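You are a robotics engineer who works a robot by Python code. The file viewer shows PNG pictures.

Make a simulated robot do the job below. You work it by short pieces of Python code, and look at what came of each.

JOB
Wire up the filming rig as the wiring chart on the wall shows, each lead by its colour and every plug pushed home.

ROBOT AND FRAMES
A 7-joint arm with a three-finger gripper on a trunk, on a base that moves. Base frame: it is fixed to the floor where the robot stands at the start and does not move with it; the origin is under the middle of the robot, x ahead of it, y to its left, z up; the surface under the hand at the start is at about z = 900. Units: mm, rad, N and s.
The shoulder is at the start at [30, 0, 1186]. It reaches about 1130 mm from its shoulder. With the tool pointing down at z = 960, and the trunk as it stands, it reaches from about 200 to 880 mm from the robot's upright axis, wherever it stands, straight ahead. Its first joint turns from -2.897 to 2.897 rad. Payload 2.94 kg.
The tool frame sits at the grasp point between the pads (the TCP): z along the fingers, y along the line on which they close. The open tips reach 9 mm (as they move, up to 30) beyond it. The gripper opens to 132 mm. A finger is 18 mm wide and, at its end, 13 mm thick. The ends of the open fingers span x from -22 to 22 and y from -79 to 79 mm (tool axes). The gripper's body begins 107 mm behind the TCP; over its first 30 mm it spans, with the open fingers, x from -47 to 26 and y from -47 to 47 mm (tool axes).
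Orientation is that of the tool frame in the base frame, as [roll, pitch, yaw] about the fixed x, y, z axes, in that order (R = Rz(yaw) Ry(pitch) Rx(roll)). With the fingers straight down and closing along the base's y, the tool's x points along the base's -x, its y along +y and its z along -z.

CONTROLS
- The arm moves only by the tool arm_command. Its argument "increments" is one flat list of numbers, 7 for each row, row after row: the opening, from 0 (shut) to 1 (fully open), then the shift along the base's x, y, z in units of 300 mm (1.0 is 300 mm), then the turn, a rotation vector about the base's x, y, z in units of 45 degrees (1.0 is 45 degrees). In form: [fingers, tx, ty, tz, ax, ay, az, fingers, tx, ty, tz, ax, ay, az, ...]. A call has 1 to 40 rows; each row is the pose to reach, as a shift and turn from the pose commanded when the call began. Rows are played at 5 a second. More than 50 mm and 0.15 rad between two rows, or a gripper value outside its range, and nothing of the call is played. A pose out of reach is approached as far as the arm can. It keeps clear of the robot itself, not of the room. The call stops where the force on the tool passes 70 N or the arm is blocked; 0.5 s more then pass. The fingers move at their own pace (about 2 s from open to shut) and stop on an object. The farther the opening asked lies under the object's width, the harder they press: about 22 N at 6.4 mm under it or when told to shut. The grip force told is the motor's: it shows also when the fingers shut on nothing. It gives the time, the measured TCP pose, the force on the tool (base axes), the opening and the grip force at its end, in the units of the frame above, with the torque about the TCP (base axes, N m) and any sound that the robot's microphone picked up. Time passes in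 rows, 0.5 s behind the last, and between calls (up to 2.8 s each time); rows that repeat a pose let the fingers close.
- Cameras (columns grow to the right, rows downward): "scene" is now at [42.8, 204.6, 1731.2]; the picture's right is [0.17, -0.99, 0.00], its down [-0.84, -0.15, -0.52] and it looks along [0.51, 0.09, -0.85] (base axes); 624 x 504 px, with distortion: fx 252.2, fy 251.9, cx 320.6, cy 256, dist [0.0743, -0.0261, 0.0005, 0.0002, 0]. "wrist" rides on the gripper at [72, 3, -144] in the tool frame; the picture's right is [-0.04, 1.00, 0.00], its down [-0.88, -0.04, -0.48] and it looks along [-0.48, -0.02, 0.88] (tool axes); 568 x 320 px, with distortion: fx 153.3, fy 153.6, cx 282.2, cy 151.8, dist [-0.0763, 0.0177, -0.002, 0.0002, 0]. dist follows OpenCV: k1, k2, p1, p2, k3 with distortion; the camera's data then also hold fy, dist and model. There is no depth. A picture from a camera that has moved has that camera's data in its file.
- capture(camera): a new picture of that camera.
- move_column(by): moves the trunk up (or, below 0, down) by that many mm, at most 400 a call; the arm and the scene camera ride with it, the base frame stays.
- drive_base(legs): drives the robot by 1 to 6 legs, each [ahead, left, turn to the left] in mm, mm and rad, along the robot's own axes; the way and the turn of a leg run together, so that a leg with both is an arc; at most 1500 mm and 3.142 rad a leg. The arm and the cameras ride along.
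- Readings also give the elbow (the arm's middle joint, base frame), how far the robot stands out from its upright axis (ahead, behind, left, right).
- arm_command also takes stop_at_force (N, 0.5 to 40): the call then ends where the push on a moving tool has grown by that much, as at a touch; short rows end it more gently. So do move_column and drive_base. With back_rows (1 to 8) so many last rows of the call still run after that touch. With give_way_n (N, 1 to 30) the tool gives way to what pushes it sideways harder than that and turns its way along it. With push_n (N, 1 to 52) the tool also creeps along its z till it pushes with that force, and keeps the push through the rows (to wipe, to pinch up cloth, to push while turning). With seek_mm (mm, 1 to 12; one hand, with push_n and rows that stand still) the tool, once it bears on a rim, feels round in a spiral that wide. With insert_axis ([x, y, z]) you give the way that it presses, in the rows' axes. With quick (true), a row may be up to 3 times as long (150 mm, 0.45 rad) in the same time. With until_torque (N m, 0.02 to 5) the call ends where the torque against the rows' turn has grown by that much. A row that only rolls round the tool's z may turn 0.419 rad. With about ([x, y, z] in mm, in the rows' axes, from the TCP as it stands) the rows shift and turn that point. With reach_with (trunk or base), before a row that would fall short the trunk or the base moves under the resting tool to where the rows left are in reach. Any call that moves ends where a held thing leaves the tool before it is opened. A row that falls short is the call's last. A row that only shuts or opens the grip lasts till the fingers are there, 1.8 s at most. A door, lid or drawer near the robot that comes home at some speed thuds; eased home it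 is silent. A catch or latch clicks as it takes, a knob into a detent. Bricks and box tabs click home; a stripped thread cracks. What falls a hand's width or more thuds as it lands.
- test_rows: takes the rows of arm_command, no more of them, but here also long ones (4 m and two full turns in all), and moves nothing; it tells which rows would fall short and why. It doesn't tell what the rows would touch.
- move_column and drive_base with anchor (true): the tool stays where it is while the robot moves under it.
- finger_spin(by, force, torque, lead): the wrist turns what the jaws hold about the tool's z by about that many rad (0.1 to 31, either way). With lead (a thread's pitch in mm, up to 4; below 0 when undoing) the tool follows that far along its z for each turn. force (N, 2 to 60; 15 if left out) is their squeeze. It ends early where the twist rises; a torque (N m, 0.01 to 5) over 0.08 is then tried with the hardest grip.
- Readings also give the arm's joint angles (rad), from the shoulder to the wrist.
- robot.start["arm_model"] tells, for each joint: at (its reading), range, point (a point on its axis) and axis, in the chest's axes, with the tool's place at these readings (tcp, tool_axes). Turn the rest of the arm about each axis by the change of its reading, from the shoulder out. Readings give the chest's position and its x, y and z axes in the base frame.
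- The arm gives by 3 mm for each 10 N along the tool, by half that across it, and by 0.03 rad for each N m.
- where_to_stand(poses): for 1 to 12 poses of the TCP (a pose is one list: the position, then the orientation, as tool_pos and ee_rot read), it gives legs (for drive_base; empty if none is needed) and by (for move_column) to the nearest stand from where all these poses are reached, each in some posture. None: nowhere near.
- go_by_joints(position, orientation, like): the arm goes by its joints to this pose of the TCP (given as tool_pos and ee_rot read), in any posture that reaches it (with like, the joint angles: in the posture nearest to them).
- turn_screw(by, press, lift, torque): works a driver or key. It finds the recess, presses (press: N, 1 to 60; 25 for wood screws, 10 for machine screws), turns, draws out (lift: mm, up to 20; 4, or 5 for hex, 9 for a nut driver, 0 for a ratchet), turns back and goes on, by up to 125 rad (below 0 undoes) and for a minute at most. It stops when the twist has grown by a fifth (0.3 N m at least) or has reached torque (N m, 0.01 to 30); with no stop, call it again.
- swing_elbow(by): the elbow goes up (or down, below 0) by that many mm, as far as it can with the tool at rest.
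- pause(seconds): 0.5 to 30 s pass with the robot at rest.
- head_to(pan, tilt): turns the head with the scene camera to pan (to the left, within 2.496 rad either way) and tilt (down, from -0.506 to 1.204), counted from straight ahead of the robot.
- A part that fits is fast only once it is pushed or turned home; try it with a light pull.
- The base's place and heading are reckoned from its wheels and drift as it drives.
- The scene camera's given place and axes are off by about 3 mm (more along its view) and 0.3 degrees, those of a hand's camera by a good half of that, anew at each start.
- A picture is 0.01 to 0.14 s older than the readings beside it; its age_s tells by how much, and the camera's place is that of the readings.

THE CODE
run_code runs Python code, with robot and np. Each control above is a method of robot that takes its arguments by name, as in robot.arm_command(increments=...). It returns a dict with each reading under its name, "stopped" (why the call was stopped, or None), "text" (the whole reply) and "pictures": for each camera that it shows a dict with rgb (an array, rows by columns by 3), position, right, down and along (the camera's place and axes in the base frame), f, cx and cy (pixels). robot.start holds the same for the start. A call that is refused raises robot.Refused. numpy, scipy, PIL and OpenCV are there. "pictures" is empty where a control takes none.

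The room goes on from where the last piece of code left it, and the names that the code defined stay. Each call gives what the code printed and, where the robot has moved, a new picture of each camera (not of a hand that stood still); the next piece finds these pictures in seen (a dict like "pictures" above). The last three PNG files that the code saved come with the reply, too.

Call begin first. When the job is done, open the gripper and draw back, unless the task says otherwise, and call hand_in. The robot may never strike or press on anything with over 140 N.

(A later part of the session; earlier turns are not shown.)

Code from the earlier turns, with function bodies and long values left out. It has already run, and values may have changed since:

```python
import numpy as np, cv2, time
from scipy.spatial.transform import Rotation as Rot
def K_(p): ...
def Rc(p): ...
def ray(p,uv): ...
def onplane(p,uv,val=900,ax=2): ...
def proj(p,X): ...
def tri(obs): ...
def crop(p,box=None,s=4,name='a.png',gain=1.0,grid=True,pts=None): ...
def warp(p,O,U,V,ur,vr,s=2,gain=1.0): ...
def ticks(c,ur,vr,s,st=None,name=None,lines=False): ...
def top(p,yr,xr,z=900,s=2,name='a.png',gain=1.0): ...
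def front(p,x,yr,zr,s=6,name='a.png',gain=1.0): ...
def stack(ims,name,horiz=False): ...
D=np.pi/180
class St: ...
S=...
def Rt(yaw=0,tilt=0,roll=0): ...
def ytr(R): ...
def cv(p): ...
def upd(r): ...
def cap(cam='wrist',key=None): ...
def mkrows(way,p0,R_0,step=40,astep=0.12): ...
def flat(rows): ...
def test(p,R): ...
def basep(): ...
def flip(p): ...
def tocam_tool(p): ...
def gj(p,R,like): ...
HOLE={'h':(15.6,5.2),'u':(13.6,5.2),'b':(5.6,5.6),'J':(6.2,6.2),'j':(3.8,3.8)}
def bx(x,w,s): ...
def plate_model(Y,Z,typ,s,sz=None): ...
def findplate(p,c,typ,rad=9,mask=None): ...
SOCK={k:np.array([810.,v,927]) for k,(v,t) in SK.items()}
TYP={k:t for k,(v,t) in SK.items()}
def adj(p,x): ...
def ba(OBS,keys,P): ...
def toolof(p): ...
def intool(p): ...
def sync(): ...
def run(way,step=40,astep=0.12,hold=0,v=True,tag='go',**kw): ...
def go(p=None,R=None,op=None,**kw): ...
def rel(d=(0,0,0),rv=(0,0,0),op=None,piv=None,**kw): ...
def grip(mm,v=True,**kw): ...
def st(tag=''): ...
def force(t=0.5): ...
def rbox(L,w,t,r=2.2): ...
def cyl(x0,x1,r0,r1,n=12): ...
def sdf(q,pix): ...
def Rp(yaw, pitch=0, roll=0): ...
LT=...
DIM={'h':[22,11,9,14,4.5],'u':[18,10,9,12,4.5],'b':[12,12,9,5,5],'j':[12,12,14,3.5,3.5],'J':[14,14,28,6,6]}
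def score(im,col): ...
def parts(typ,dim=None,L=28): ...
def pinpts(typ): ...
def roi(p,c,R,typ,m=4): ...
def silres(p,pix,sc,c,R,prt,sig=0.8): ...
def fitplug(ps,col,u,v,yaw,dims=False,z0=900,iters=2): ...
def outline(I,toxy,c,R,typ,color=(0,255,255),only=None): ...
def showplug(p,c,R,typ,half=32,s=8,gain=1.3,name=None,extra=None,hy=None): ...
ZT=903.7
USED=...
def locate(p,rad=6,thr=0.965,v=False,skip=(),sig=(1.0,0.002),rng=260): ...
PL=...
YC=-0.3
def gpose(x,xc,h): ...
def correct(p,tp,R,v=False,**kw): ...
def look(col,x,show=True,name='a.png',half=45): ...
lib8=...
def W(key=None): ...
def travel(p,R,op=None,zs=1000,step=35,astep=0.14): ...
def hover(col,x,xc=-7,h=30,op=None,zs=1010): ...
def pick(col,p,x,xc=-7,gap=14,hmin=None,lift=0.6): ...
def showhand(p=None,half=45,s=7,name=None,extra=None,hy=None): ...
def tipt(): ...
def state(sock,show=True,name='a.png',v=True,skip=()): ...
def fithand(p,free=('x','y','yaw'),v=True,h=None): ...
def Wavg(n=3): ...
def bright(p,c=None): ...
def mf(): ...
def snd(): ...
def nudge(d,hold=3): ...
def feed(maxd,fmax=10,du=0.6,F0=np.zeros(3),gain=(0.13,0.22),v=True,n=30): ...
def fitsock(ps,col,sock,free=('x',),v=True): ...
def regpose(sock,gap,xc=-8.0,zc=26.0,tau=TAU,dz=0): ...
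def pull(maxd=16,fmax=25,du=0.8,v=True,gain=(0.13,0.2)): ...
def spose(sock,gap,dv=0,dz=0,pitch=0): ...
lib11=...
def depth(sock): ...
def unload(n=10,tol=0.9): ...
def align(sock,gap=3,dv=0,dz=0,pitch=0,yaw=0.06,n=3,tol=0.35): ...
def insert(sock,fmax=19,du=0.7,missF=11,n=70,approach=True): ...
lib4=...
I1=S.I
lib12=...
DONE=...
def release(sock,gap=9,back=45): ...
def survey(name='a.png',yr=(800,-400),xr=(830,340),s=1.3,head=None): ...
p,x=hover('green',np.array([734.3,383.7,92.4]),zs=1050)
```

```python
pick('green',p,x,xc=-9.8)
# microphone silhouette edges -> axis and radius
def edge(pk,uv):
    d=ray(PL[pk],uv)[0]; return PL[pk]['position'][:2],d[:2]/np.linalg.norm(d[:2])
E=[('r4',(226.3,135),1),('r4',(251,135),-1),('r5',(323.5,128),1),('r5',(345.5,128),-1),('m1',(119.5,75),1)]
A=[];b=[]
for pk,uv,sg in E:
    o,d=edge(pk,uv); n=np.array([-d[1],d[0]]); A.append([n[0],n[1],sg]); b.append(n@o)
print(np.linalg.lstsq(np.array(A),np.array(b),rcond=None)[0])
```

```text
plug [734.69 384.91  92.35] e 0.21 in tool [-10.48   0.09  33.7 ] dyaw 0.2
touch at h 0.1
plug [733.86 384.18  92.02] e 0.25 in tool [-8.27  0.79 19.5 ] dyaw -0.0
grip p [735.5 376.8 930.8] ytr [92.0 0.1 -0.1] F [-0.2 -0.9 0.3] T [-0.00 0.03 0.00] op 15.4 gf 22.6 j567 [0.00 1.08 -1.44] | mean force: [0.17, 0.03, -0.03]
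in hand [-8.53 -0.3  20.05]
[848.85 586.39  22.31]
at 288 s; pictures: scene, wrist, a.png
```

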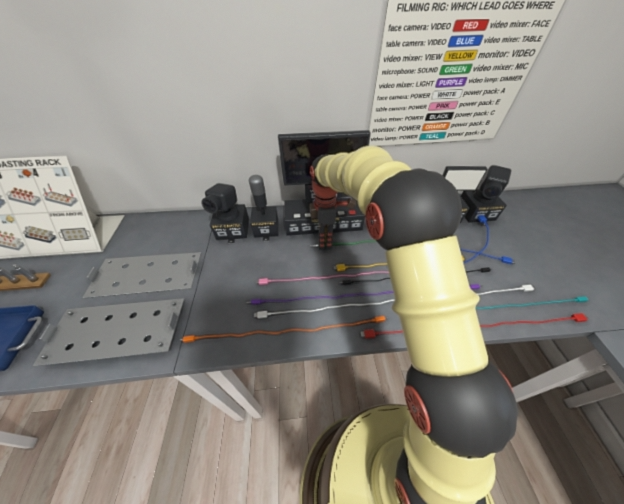

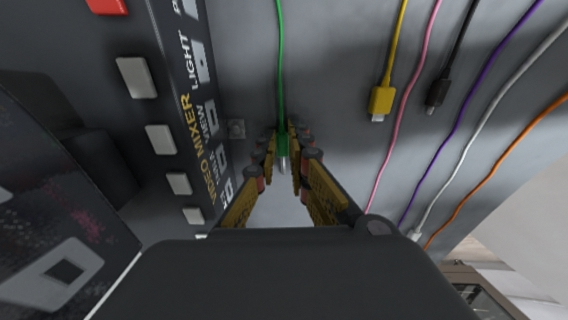

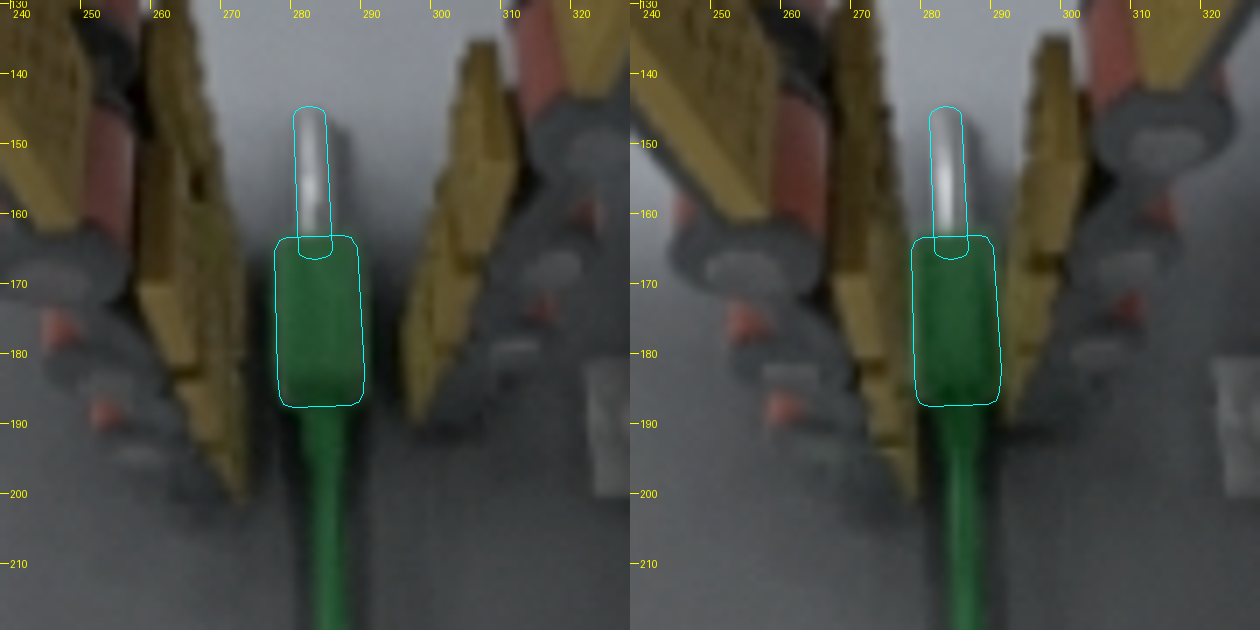

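```python
tp,R=spose('mic',10)
run([(S.cp+[0,5,30],S.cR,0),(np.array([715,500,975]),Rt(70),0),(np.array([715,580,975]),Rt(20),0),(tp+[-8,0,5],R,0),(tp,R,0)],step=14,astep=0.1)
align('mic',3)
p=state('mic'); fithand(p)
```

```text
go p [739.3 586.4 953.7] ytr [0.3 0.1 0.1] F [-0.5 -0.0 0.2] T [0.01 -0.03 -0.03] op 15.4 gf 22.0 j567 [0.00 1.23 0.45] | 
aligned [-2.86  0.59  0.57] [-0.11 -0.02 -0.16]
loc ['fcV', 'fcP', 'MIC', 'FACE', 'TABLE', 'VIEW', 'monV'] shift [ 0.5 -0.6  1. ] [ 0.06 -0.03 -0.07] rms 0.11
tip-socket [-2.86  0.6   0.57] yaw/pitch/roll [-0.11 -0.02 -0.17]
hand fit {'x': np.float64(0.8), 'y': np.float64(-0.31), 'yaw': np.float64(-1.05)} e 0.30
at 296 s; pictures: scene, wrist, a.png
```

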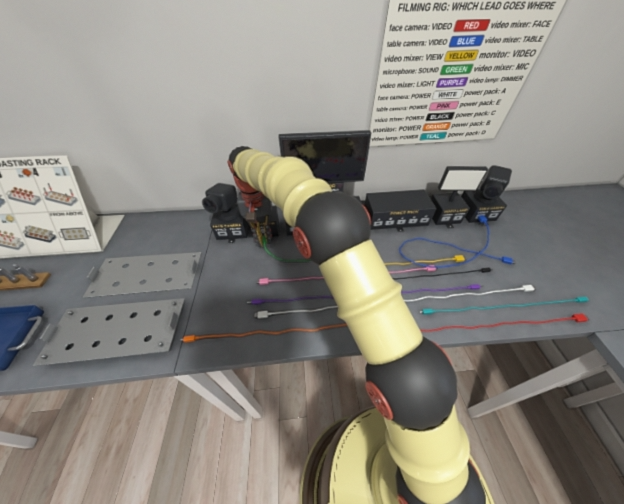

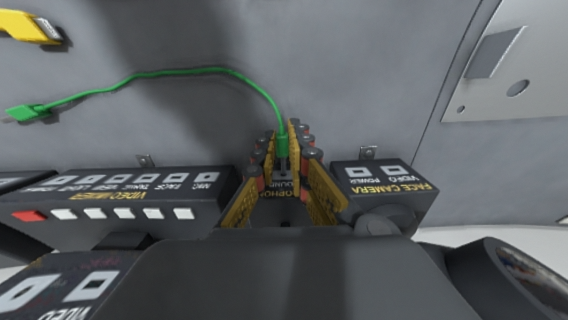

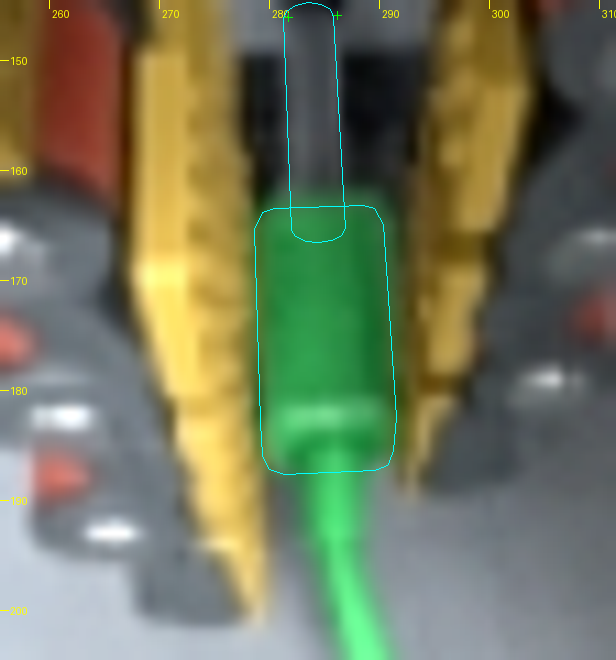

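```python
lib11=lib11.replace("def insert(sock,fmax=19,du=0.7,missF=11,n=70,approach=True):","def insert(sock,fmax=19,du=0.7,missF=11,n=90,approach=True,maxdepth=99):").replace("if -F[0]>fmax or S.r['stopped']: break","if -F[0]>fmax or S.r['stopped'] or tip[0]>maxdepth: break")
open('lib11.py','w').write(lib11); exec(lib11)
def tipview(p,sock,s=12,half=20):
    q=intool(p); c=SOCK[sock]; hw,hh=HOLE[TYP[sock]]; t=proj(q,tipt()); x0,y0=int(t[0]-half),int(t[1]-half*0.7)
    I=crop(bright(p,t+[0,12]),(x0,y0,x0+2*half,y0+2*half+6),s,None,pts=proj(p,[c+[0,a*hw/2,b*hh/2] for a in(-1,1) for b in(-1,1)]))
    outline(I,lambda X:(proj(q,X)-[x0,y0]+.5)*s,S.h['c'],S.h['R'],S.h['typ']); return I
I1=tipview(p,'mic')
tip=insert('mic',maxdepth=19,du=0.9,missF=8,fmax=15)
p=state('mic',show=False); fithand(p); stack([I1,tipview(p,'mic')],'a.png',True)
```

```text
contact [-0.07  0.48  1.24] [ 0.29 -0.35  1.12]
2.4:(-0 0 1) 4.7:(-0 -0 0) 5.7:(-0 2 0) 7.4:(-2 0 0) 9.9:(-3 0 0) 12.3:(-3 -0 1) 13.2:(-3 -0 2) 14.8:(-5 0 -0) 15.7:(-8 1 -0) 16.1:(-9 1 1) 16.4:(-10 1 0) 16.9:(-12 1 0) 19.1:(-9 1 0) 
end [19.11  0.47  1.61] [-0.11 -0.42 -0.18] F [-9.45  0.99  0.01] T [-0.01  0.19  0.06] []
loc ['fcV', 'fcP', 'MIC', 'FACE', 'TABLE', 'VIEW', 'monV'] shift [-2.  -0.7  0.1] [ 0.05 -0.03  0.07] rms 0.09
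tip-socket [19.11  0.47  1.61] yaw/pitch/roll [-0.11 -0.42 -0.19]
hand fit {'x': np.float64(0.65), 'y': np.float64(-0.31), 'yaw': np.float64(-1.06)} e 0.29
at 319 s; pictures: scene, wrist, a.png
```

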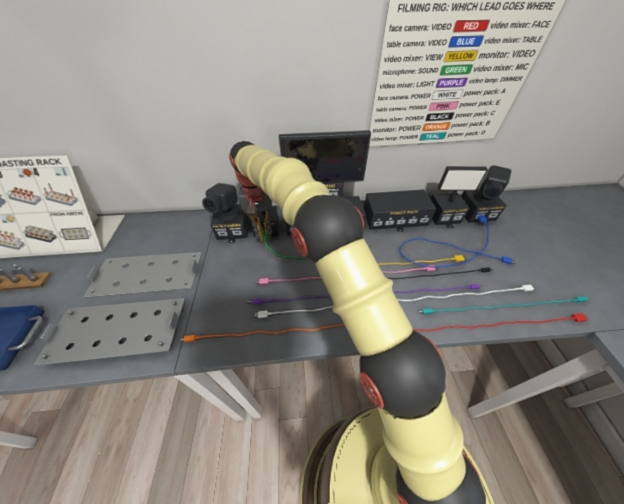

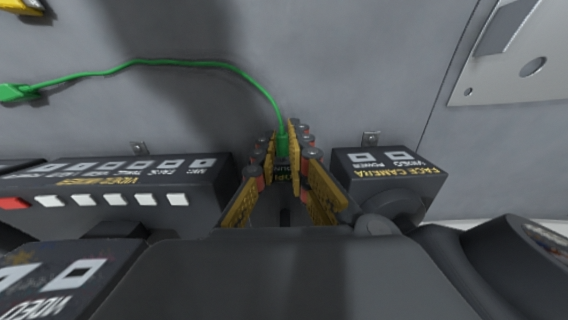

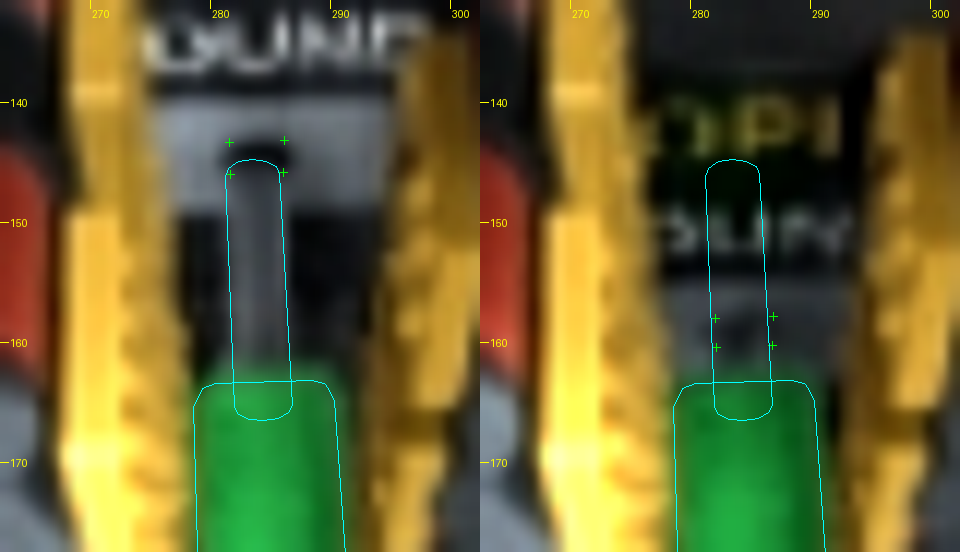

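```python
lib13=r'''
TAU=32
def regpose(sock,gap,xc=-8.0,zc=26.0,tau=TAU,dz=0):
    R=Rt(0.06,tau); c=SOCK[sock]+[-13.5-gap,0,dz]
    return c-R@np.array([xc,YC,zc]),R
def regrip(sock,gap=None,xc=-8.6,tau=TAU,side=10,rel_first=True,col=None):
    col=col or S.h['col']; typ=LT[col]; w=DIM[typ][0]
    if rel_first:
        F=unload(); tip,e,p=depth(sock)
        gap=DIM[typ][2]-tip[0] if gap is None else gap
        grip(w+side+.5,v=False,hold=1); USED.add(sock)
        r=rel(-30*S.cR[:,2]+[-3,0,0],step=6,v=False,stop_at_force=4)
        if r['stopped']: st('RETREAT STOPPED'); return
    tp,R=regpose(sock,gap,xc,tau=tau,dz=-0.6)
    r=go(tp-35*R[:,2],R,op=w+side+.5,step=12,astep=0.08,v=False)
    if r['odd']: return
    p=locate(Wavg(2)); x,_=fitsock(p,col,sock,('x','y','yaw')); print('gap used %.1f'%gap)
    tp=tp+[0,x[1]*.5,0]
    r=correct(p,tp-12*R[:,2],R,step=4,stop_at_force=3)
    if r['stopped']: st('STOPPED'); return
    p=locate(W()); r=correct(p,tp,R,step=2,stop_at_force=3)
    if r['stopped']: st('STOPPED'); return
    p=locate(W()); correct(p,tp,R,step=3,hold=1)
    grip(0,hold=2); F=unload()
    p=locate(Wavg(3)); t0,R_=toolof(p)
    c=SOCK[sock]+[-13.5-gap,0,-0.5]
    S.h=dict(col=col,typ=typ,c=R_.T@(c-t0),R=R_.T@Rp(0.06,1.5)); print('in hand',S.h['c'],'F',F); S.f0=fithand(p)[0]
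    S.I=showhand(bright(p),half=28,hy=30,s=9)
    return True
'''
open('lib13.py','w').write(lib13); exec(lib13)
if regrip('mic'):
    I1=S.I
    tip=insert('mic',approach=False,du=0.8,fmax=19)
    p=state('mic',name=None); fithand(p); stack([I1,S.I],'a.png',True)
```

```text
green mic {'x': -8.29, 'y': 0.3, 'yaw': -0.91} e 0.19
gap used 10.0
grip p [758.1 586.5 951.7] ytr [0.0 32.0 -0.1] F [0.8 -0.1 0.0] T [0.02 0.02 0.04] op 15.1 gf 22.0 j567 [-0.53 0.58 0.93] | mean force: [-0.06, -0.03, -0.03]
in hand [-8.09 -0.99 25.94] F [ 0.13 -0.22  0.41]
hand fit {'x': np.float64(2.42), 'y': np.float64(0.2), 'yaw': np.float64(-1.2)} e 0.34
contact [19.04  0.04  0.61] [0.21 0.15 0.22]
go p [764.9 586.9 951.9] ytr [-0.3 31.9 0.0] F [-9.2 -1.5 1.0] T [-0.04 0.06 -0.05] op 15.1 gf 21.3 j567 [-0.51 0.59 0.91] | mean force: [-7.92, -3.64, 2.09] ; heard: snap
19.0:(-4 -2 1) 19.1:(-9 -0 2) 20.4:(-9 0 0) 22.5:(-9 0 0) 23.6:(-9 1 1) 24.8:(-9 -1 1) 26.1:(-9 -1 2)SND 26.3:(-9 -2 1) 26.9:(-12 -1 1) 27.0:(-15 -1 -0) 27.0:(-17 -1 1) 27.0:(-20 -1 1) 
end [27.02 -0.24  0.21] [-0.08  0.77  0.15] F [-20.38  -0.78   1.48] T [-0.01  0.28  0.04] ['heard: snap']
loc ['fcV', 'fcP', 'MIC', 'FACE', 'TABLE', 'VIEW', 'monP'] shift [-0.1 -1.1  0.5] [-0.01  0.04 -0.  ] rms 0.06
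tip-socket [27.02 -0.24  0.2 ] yaw/pitch/roll [-0.08  0.77  0.15]
hand fit {'x': np.float64(1.57), 'y': np.float64(0.43), 'yaw': np.float64(-0.72)} e 0.35
at 356 s; pictures: scene, wrist, a.png
```

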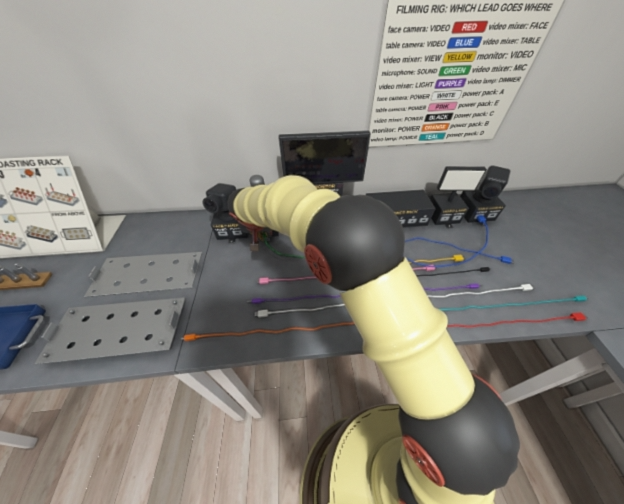

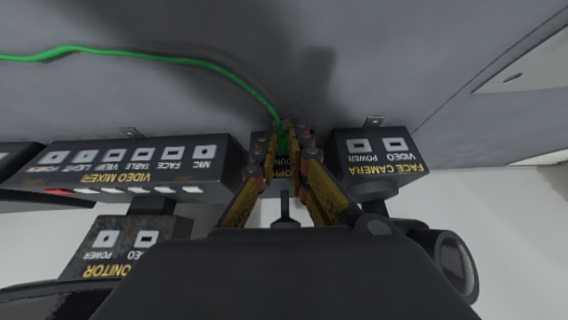

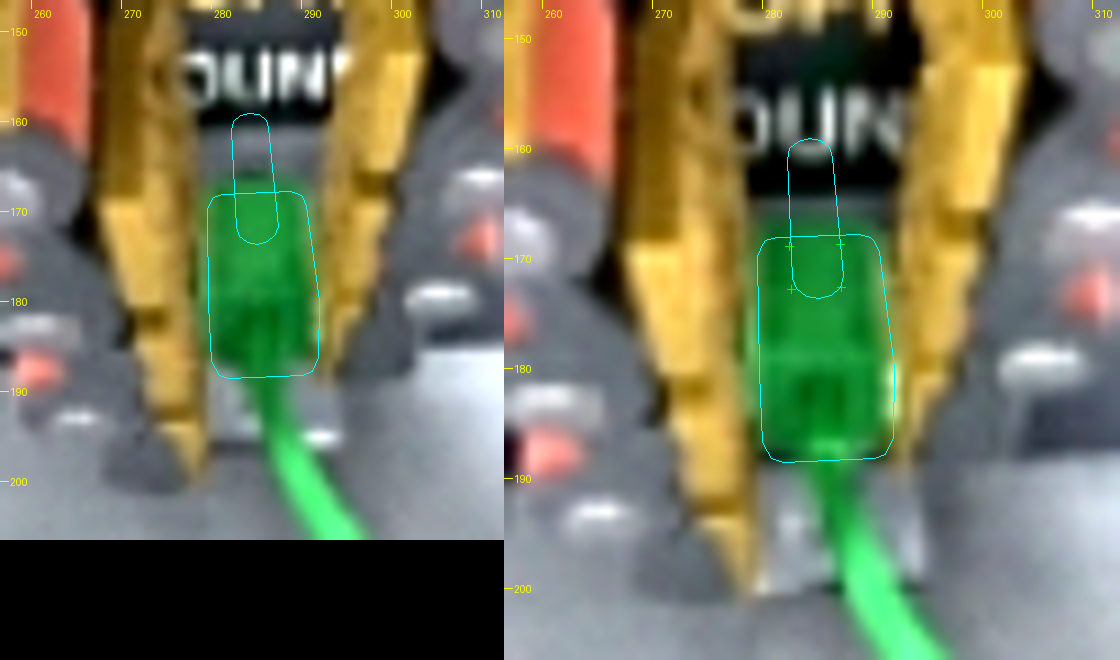

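```python
release('mic'); I1=S.I
go([690,560,1040],Rt(0,15),step=25,v=False)
go([690,330,1040],Rt(0,0),op=132,step=30)
p=W('o2'); stack([top(p,(640,100),(830,500),ZT+6,2,None,gain=1.2),I1],'a.png',True)
```

```text
unloaded [-0.31 -0.46  0.01] [27.05 -0.31  0.28]
green mic {'x': -2.26, 'y': 0.74, 'yaw': 1.17} e 0.23
go p [689.3 331.1 1040.2] ytr [0.1 -0.1 0.1] F [0.1 0.4 0.4] T [-0.02 -0.02 0.02] op 131.9 gf 0.0 j567 [0.00 1.24 0.10] |
at 370 s; pictures: scene, wrist, a.png
```

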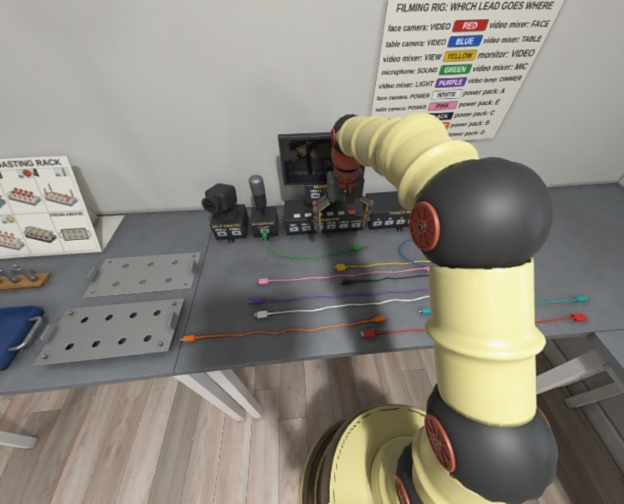

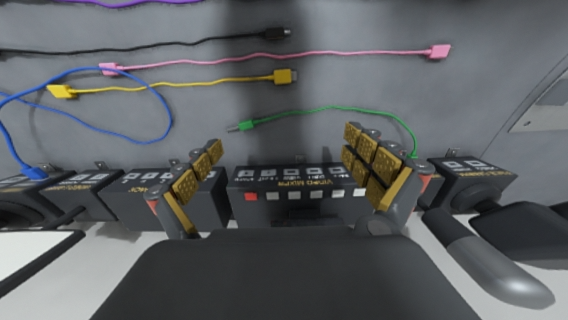

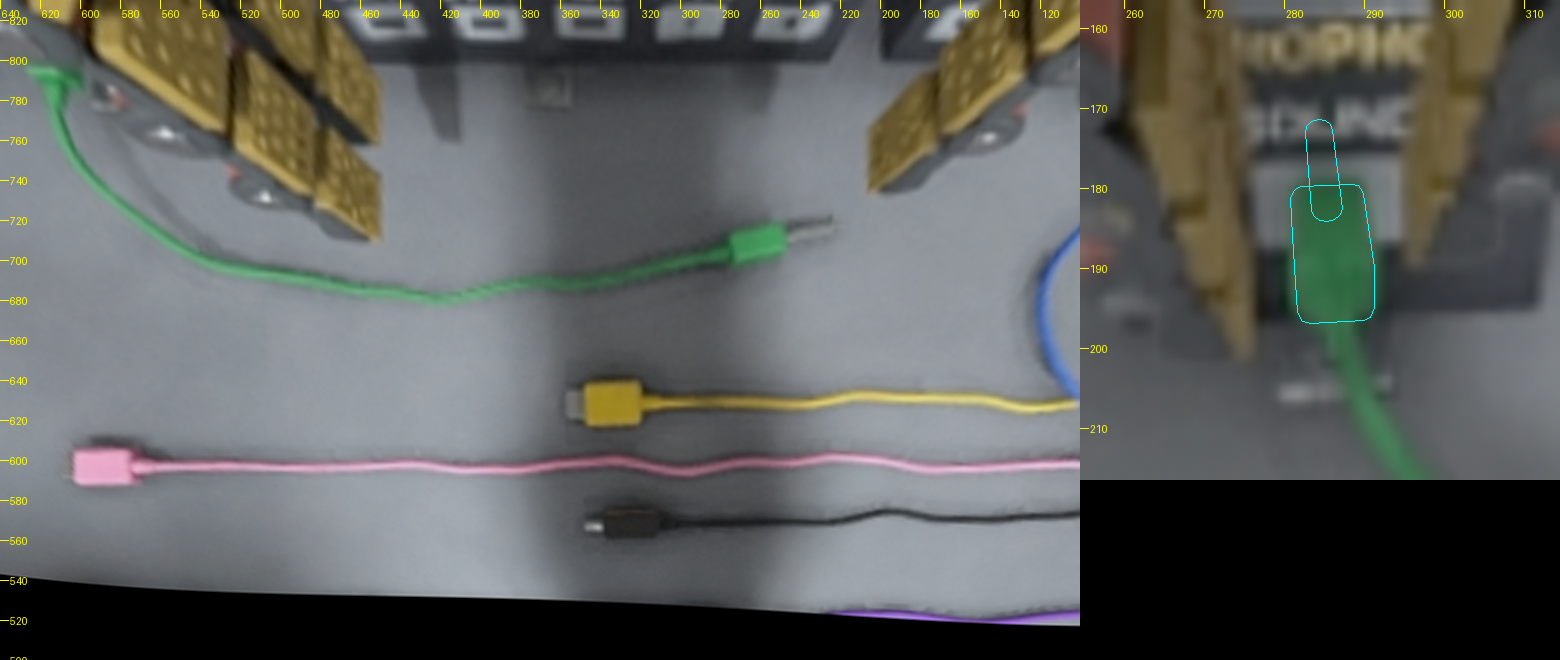

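```python
lib8=lib8.replace("""    p,x=look(col,x,show=False); I2=S.I
    t0,R_=toolof(p); c=R_.T@(np.array([x[0],x[1],ZT+t/2])-t0)
    zt=ZTIP+lift-t/2+(h if h>2 else 0); c=CP+(c-CP)*(zt-CP[2])/(c[2]-CP[2])
""","""    zt=ZTIP+lift-t/2+(h if h>2 else 0)
    for it in range(3):
        p,x=look(col,x,show=False); I2=S.I
        t0,R_=toolof(p); c=R_.T@(np.array([x[0],x[1],ZT+t/2])-t0)
        c=CP+(c-CP)*(zt-CP[2])/(c[2]-CP[2])
        if it==2 or (abs(c[0]-xc)<0.5 and abs(c[1]-YC)<1.0): break
        d=R_@np.array([c[0]-xc,c[1]-YC,0]); rel([d[0],d[1],0],v=False,hold=1)
""").replace("I3=showhand(); stack([I2,I3],'a.png',True)","p=W(); S.f0=fithand(p)[0]; I3=showhand(p); stack([I2,I3],'a.png',True); return True")
open('lib8.py','w').write(lib8); exec(lib8)
x,e=fitplug(p,'green',708,261,-78,iters=3); print(x,e)
p,x=hover('green',x,xc=-9.6,zs=1020)
if pick('green',p,x,xc=-9.6):
    tp,R=spose('MIC',10)
    run([(S.cp+[0,5,35],S.cR,0),(np.array([715,380,985]),Rt(-40),0),(np.array([720,470,980]),Rt(-5),0),(tp+[-8,0,5],R,0),(tp,R,0)],step=14,astep=0.1)
    align('MIC',3)
    p=state('MIC',show=False); fithand(p); tipview(p,'MIC').save('b.png')
```

```text
[707.57 262.6  -76.67] 0.1840826022780043
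plug [706.6  260.63 -76.86] e 0.20 in tool [-11.1   -2.05  49.51] dyaw -0.6
plug [706.66 261.63 -77.72] e 0.23 in tool [-8.55  0.13 32.34] dyaw -0.9
touch at h 0.0
plug [706.2  263.11 -76.97] e 0.24 in tool [-9.78  0.01 19.54] dyaw 0.9
grip p [704.3 271.5 930.2] ytr [-77.8 0.2 -0.1] F [-0.6 0.9 -0.8] T [-0.03 -0.01 0.00] op 15.4 gf 22.0 j567 [-0.00 1.03 1.37] | mean force: [0.07, 0.1, -0.09]
in hand [-10.03  -0.3   20.05]
hand fit {'x': np.float64(-0.37), 'y': np.float64(-0.4), 'yaw': np.float64(-0.27)} e 0.31
go p [738.9 482.0 952.3] ytr [0.0 0.2 -0.0] F [-0.5 -0.7 0.0] T [-0.01 0.00 0.04] op 15.4 gf 21.7 j567 [-0.00 1.16 0.32] | 
aligned [-2.37  0.08  0.35] [ 0.08 -0.38 -0.09]
loc ['fcV', 'fcP', 'TABLE', 'VIEW', 'LIGHT', 'POWER'] shift [ 0.3 -1.3 -0.9] [-0.01  0.11  0.  ] rms 0.06
tip-socket [-2.37  0.09  0.34] yaw/pitch/roll [ 0.08 -0.38 -0.09]
hand fit {'x': np.float64(-0.42), 'y': np.float64(-0.3), 'yaw': np.float64(-0.94)} e 0.42
at 386 s; pictures: scene, wrist, a.png, b.png
```

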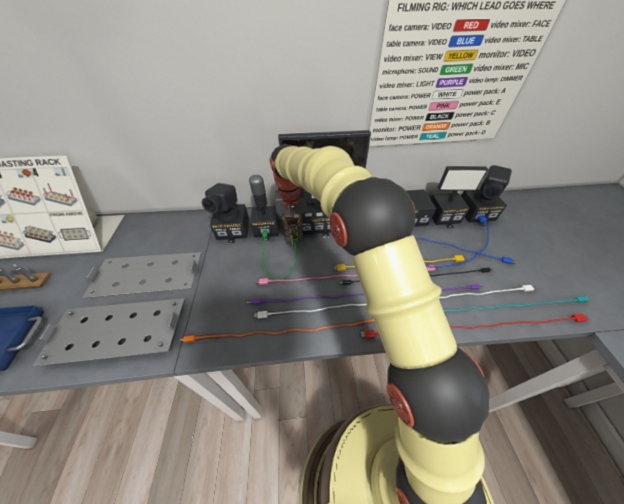

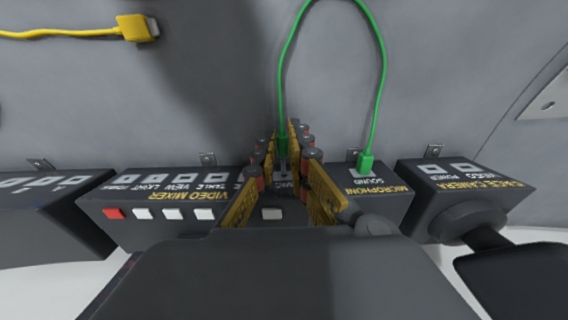

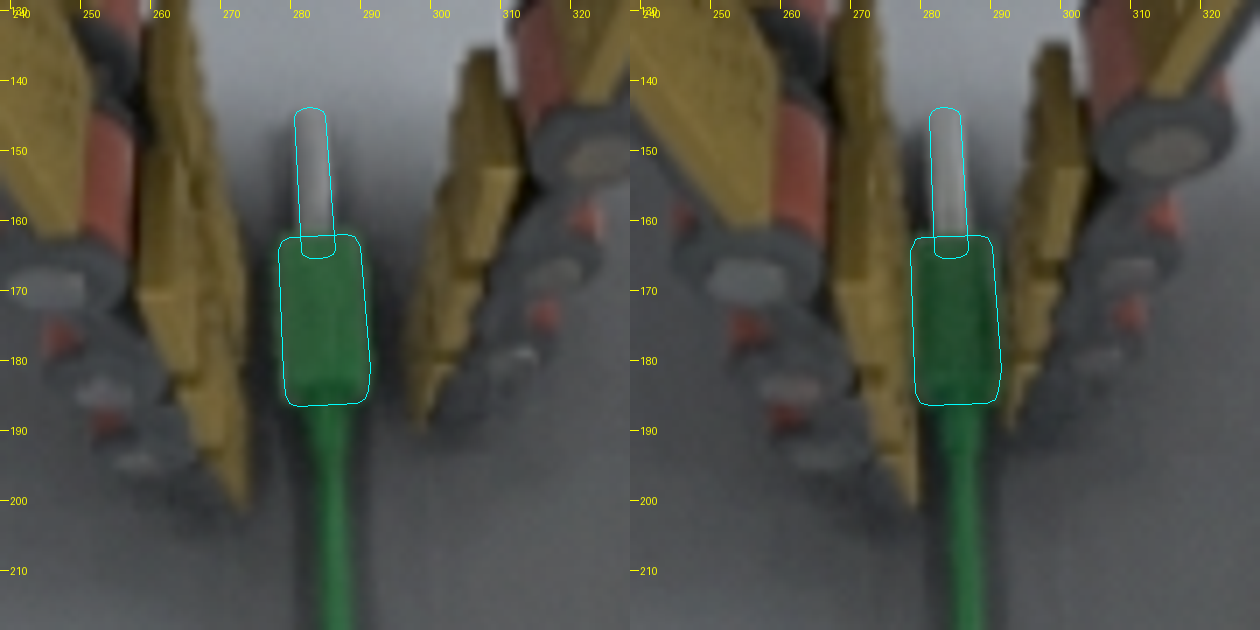

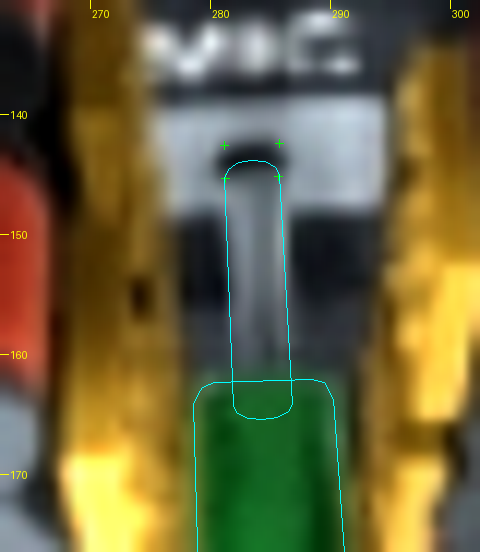

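```python
tip=insert('MIC',du=0.9,missF=8,fmax=19)
p=state('MIC',name='a.png'); fithand(p)
```

```text
contact [-0.14  0.28  0.75] [-0.81 -0.28  0.34]
go p [775.7 481.8 955.4] ytr [-0.1 -0.8 0.1] F [-9.8 -0.3 -0.2] T [-0.04 0.12 0.03] op 15.4 gf 22.0 j567 [0.01 1.25 0.30] | mean force: [-9.62, -3.68, 0.51] ; heard: snap
1.5:(-2 0 2) 3.4:(-1 2 1) 4.8:(-0 1 0) 7.0:(-0 0 -0) 8.5:(-2 0 1) 9.7:(-4 0 1) 11.5:(-3 -0 -2) 13.7:(-3 0 -0) 15.1:(-4 -0 1) 16.0:(-7 0 1) 16.5:(-9 0 0) 16.7:(-9 0 1) 17.2:(-11 0 -1) 17.8:(-13 1 0) 19.8:(-11 0 0) 20.9:(-10 -0 1) 22.1:(-10 1 1) 22.3:(-10 0 -1) 23.3:(-10 -0 -1) 25.2:(-10 -0 0) 26.5:(-10 -1 1)SND 26.9:(-10 -1 0) 27.2:(-10 -1 0) 27.7:(-12 -1 1) 27.7:(-13 -1 -0) 27.8:(-16 -1 -0) 27.9:(-19 -1 2) 27.9:(-22 -0 1) 
end [27.93  0.19  0.87] [-0.08 -1.21  0.07] F [-22.07  -0.43   0.93] T [-0.03  0.25  0.05] ['heard: snap']
loc ['fcV', 'fcP', 'VIEW', 'LIGHT', 'POWER'] shift [-0.8 -1.   0.2] [-0.03 -0.02  0.11] rms 0.05
tip-socket [27.93  0.19  0.88] yaw/pitch/roll [-0.08 -1.21  0.07]
hand fit {'x': np.float64(-0.44), 'y': np.float64(-0.17), 'yaw': np.float64(-0.47)} e 0.46
at 422 s; pictures: scene, wrist, a.png
```

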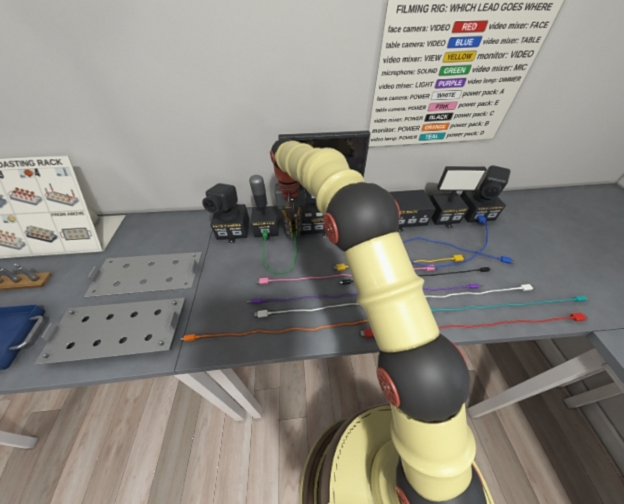

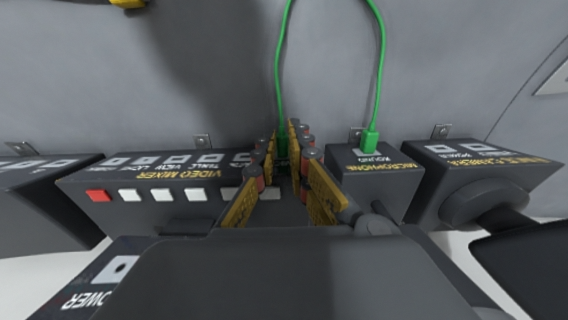

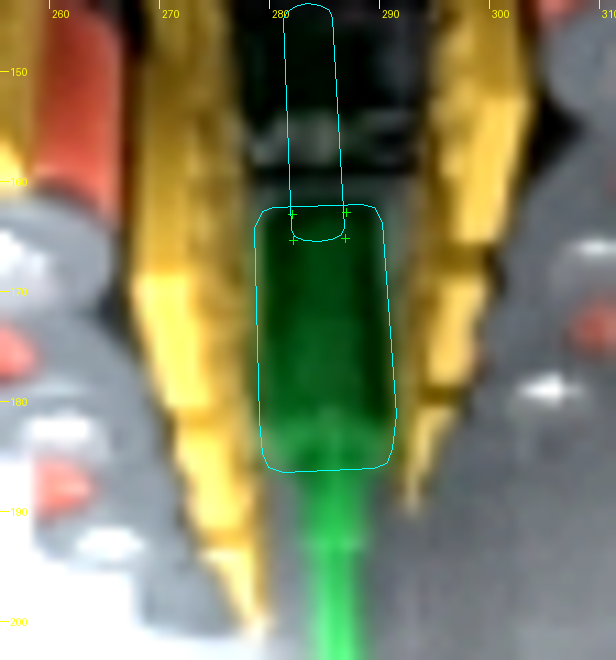

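```python
release('MIC'); I1=S.I
tp,R=gpose([708,-45,-114],0,30); travel(tp,R,30,zs=1040); st()
p=W('c1'); stack([top(p,(60,-280),(790,560),ZT+2.5,3,None,gain=1.3),I1],'a.png',True)
```

```text
unloaded [-1.55 -0.01  2.32] [27.88  0.24  1.18]
green MIC {'x': -1.39, 'y': 0.29, 'yaw': -0.15} e 0.16
 p [712.9 -44.0 959.9] ytr [-114.1 -0.0 0.3] F [0.1 -0.1 0.1] T [-0.02 0.01 0.01] op 30.3 gf 0.1 j567 [0.00 1.19 1.53] |
at 441 s; pictures: scene, wrist, a.png
```

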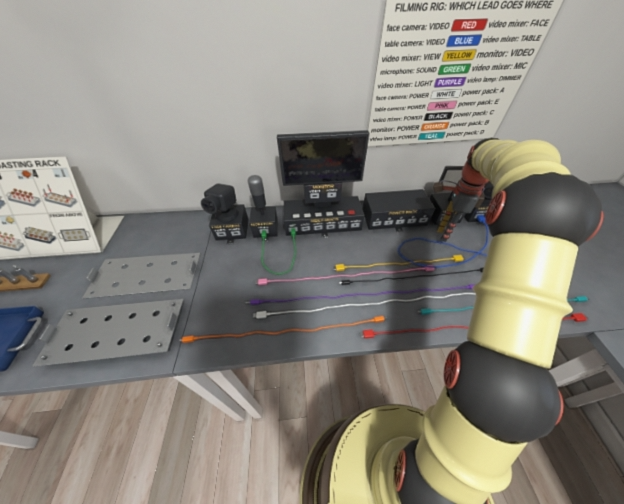

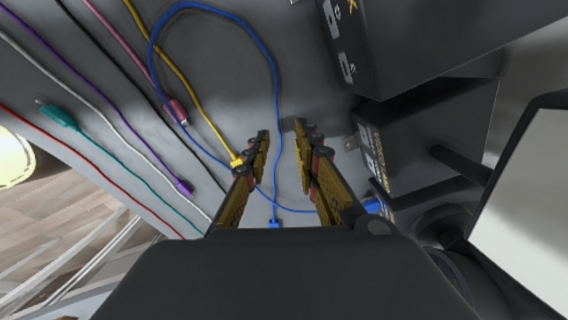

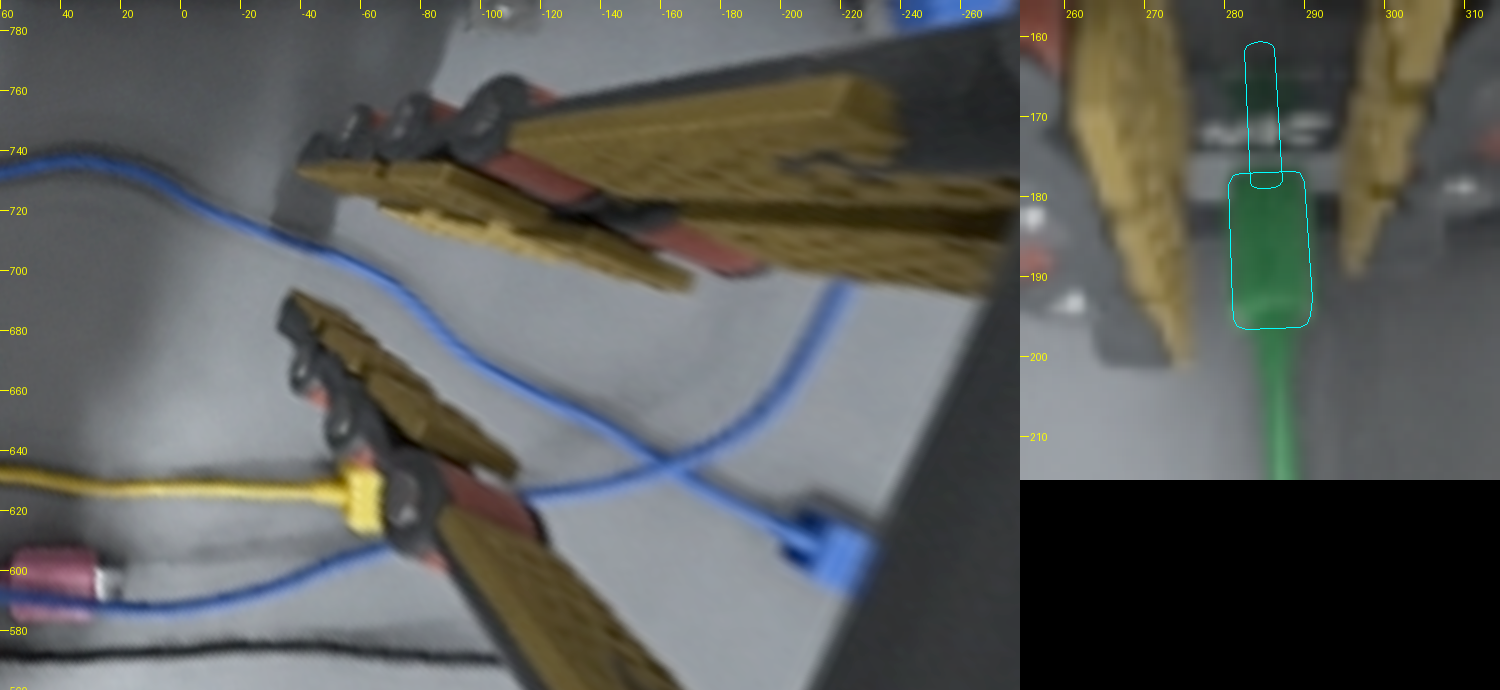

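```python
tp,R=gpose([710,-38,-113],0,6); correct(p,tp,R,op=22,step=8); sync()
r=rel([0,0,-10],step=0.8,stop_at_force=2.0); rel([0,0,0.6],v=False)
grip(0,hold=2)
r=run([(S.cp+[0,5,8],S.cR,0),(S.cp+[22,80,10],Rt(-105),0),(S.cp+[18,160,6],Rt(-90),0)],step=8,stop_at_force=5)
grip(22); rel([-10,0,70],step=20,v=False)
go([690,-10,1060],Rt(0,0),op=132,step=30,v=False)
p=W('o3'); top(p,(330,-330),(830,480),ZT+5,2,'a.png',gain=1.2)
```

```text
rel p [707.9 -41.1 929.8] ytr [-113.1 0.4 -0.0] F [0.7 -0.7 -0.3] T [0.01 0.02 0.04] op 22.5 gf 0.0 j567 [-0.01 1.13 1.52] | stopped in row 9: the force on the tool changed by as much as was asked; the commanded pose now lies on the row's line, as far along as the tool got
grip p [707.4 -41.0 929.9] ytr [-113.1 0.3 0.3] F [0.5 -0.2 -0.4] T [-0.01 0.00 0.02] op 1.8 gf 22.0 j567 [-0.00 1.13 1.51] | mean force: [-0.02, 0.01, -0.02]
go p [726.1 121.0 934.9] ytr [-90.1 -0.2 0.1] F [0.4 -0.7 -0.5] T [0.02 -0.03 0.02] op 1.9 gf 22.0 j567 [0.01 1.09 1.34] | 
grip p [725.1 119.9 935.4] ytr [-90.0 -0.2 0.2] F [-0.7 0.3 -0.4] T [-0.02 0.02 -0.01] op 21.3 gf 0.1 j567 [0.01 1.08 1.34] | mean force: [-0.25, 0.09, 0.19]
at 460 s; pictures: scene, wrist, a.png
```

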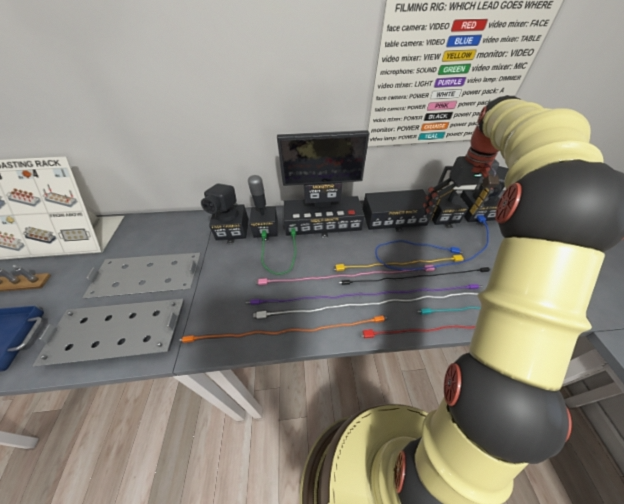

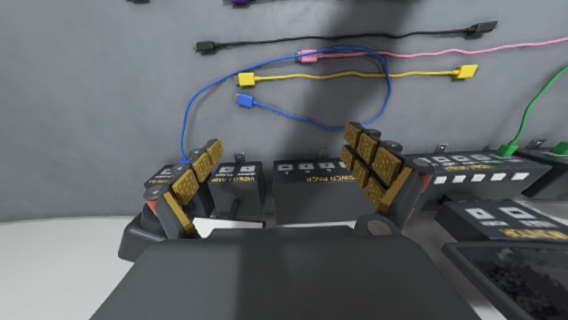

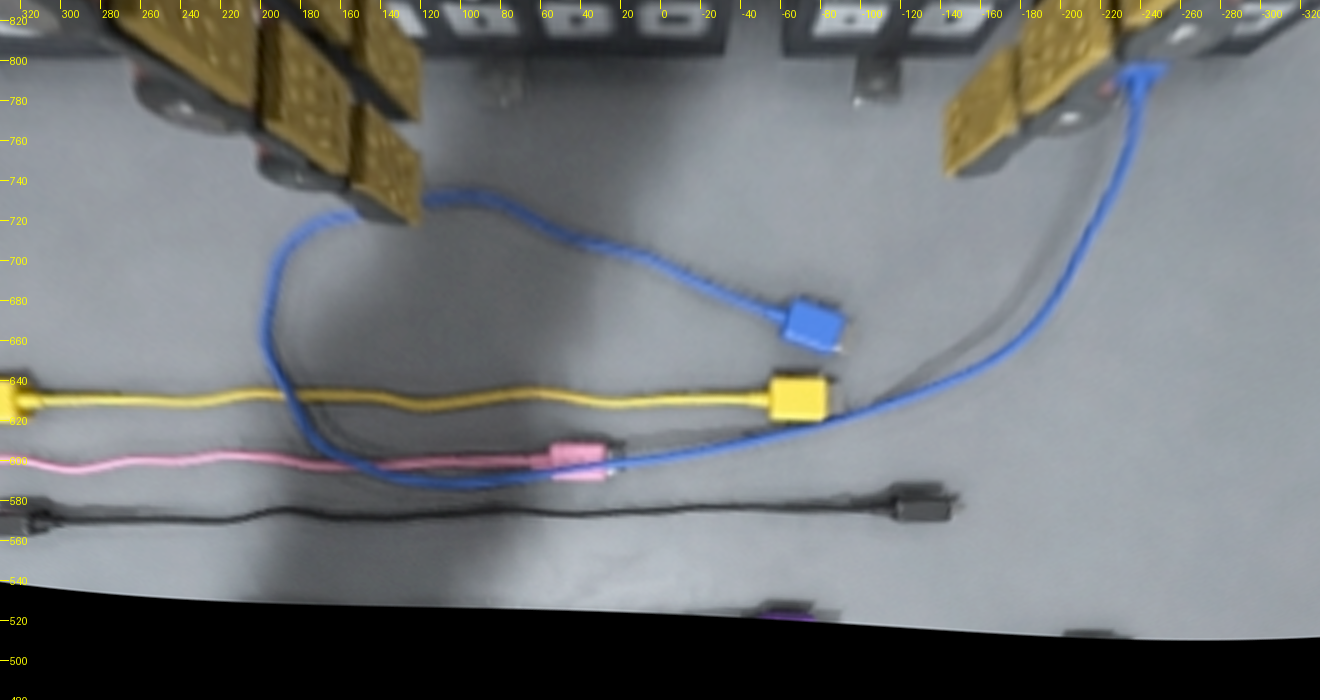

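```python
lib11=lib11.replace("F=nudge(np.clip(F*[0.25,0.15,0.22],-1.5,1.5))","F=nudge(np.clip(F*[0.22,0.11,0.14]*(np.abs(F)>0.6),-1.5,1.5))")
open('lib11.py','w').write(lib11); exec(lib11)
sync()
p,x=hover('yellow',np.array([629.8,332.2,90]),xc=-9.6,zs=1040)
if pick('yellow',p,x,xc=-9.6,gap=9):
    tp,R=spose('VIEW',10)
    run([(S.cp+[3,3,35],S.cR,0),(np.array([700,350,985]),Rt(45),0),(np.array([735,345,975]),Rt(5),0),(tp+[-8,0,5],R,0),(tp,R,0)],step=14,astep=0.1)
    align('VIEW',3)
    p=state('VIEW',show=False); fithand(p); tipview(p,'VIEW').save('b.png')
```

```text
plug [627.26 333.8   91.47] e 0.22 in tool [-12.08   1.16  48.26] dyaw 1.3
plug [628.09 333.6   90.88] e 0.23 in tool [-9.95  0.09 35.92] dyaw -0.3
touch at h 0.3
plug [628.85 333.8   92.27] e 0.29 in tool [-9.2  -0.88 23.37] dyaw 0.9
plug [628.03 334.45  91.26] e 0.28 in tool [-10.74   0.6   23.44] dyaw -0.1
grip p [627.2 324.1 932.4] ytr [91.2 0.1 0.2] F [-0.3 0.7 1.2] T [0.01 -0.01 0.03] op 21.4 gf 21.7 j567 [0.00 0.96 -1.49] | mean force: [-0.05, 0.05, -0.01]
in hand [-9.96 -0.3  21.8 ]
hand fit {'x': np.float64(-0.6), 'y': np.float64(0.24), 'yaw': np.float64(1.64)} e 0.23
go p [759.3 342.2 955.4] ytr [-0.1 0.1 -0.1] F [1.3 0.4 -0.2] T [-0.04 0.01 -0.01] op 21.4 gf 21.7 j567 [0.00 1.16 0.11] | 
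aligned [-3.6  -0.07  0.29] [ 0.1  -0.03 -0.01]
loc ['FACE', 'POWER', 'A', 'B'] shift [ 0.4 -0.2 -0.5] [ 0.   -0.08  0.08] rms 0.04
tip-socket [-3.6  -0.06  0.28] yaw/pitch/roll [ 0.1  -0.03 -0.01]
hand fit {'x': np.float64(-0.53), 'y': np.float64(-0.4), 'yaw': np.float64(0.02)} e 0.26
at 478 s; pictures: scene, wrist, a.png, b.png
```

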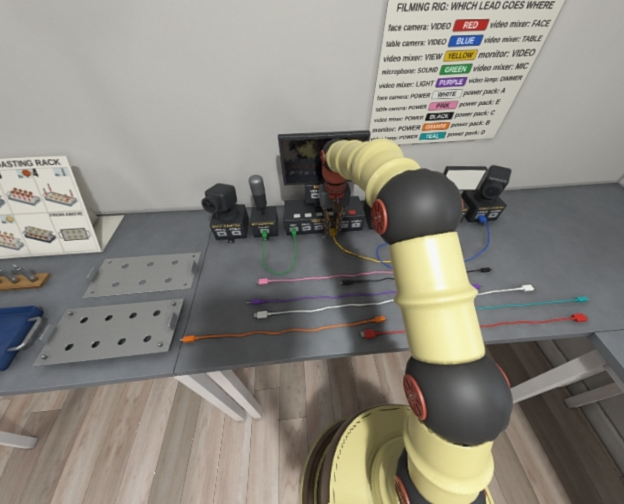

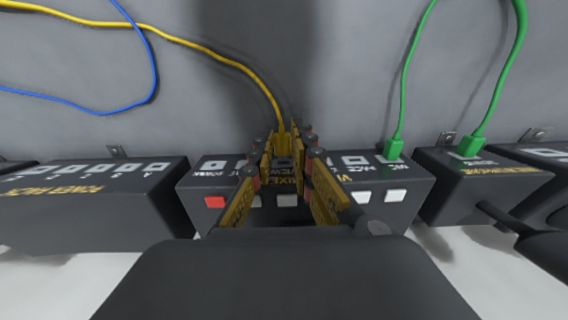

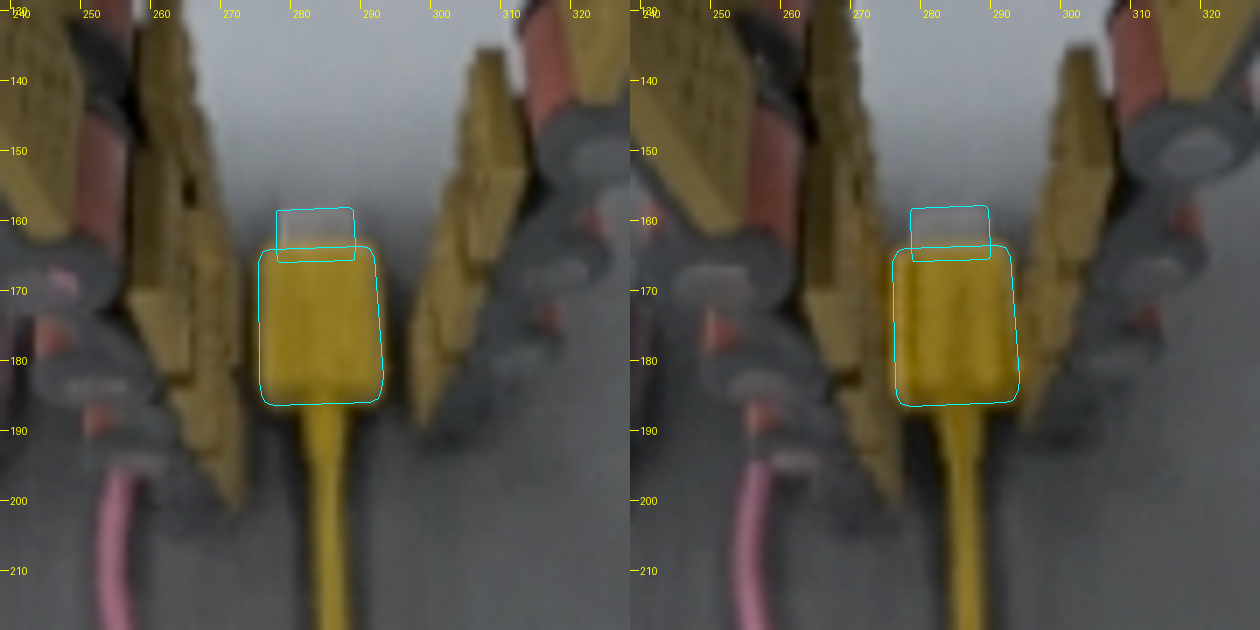

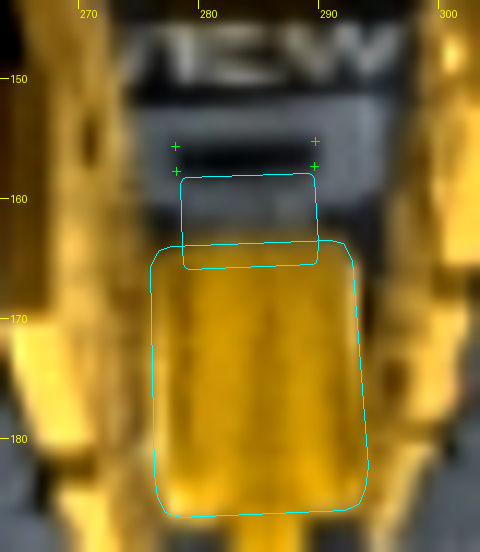

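```python
tip=insert('VIEW',fmax=17)
if S.heard:
    release('VIEW'); I1=S.I
    travel([690,80,1060],Rt(0,0),132,zs=1060)
    p=W('o4'); stack([top(p,(400,-200),(830,480),ZT+5,1.9,None,gain=1.2),I1],'a.png',True)
```

```text
contact [-1.71  0.25 -0.22] [-1.57  0.1  -1.13]
-1.6:(-4 -1 -0) -1.4:(-9 -0 2) -1.4:(-12 1 1) MISS
end [-1.4   0.1  -1.27] [ 0.07 -0.7  -0.06] F [-12.33   0.67   1.01] T [ 0.02  0.27 -0.01] []
at 485 s; pictures: scene, wrist
```

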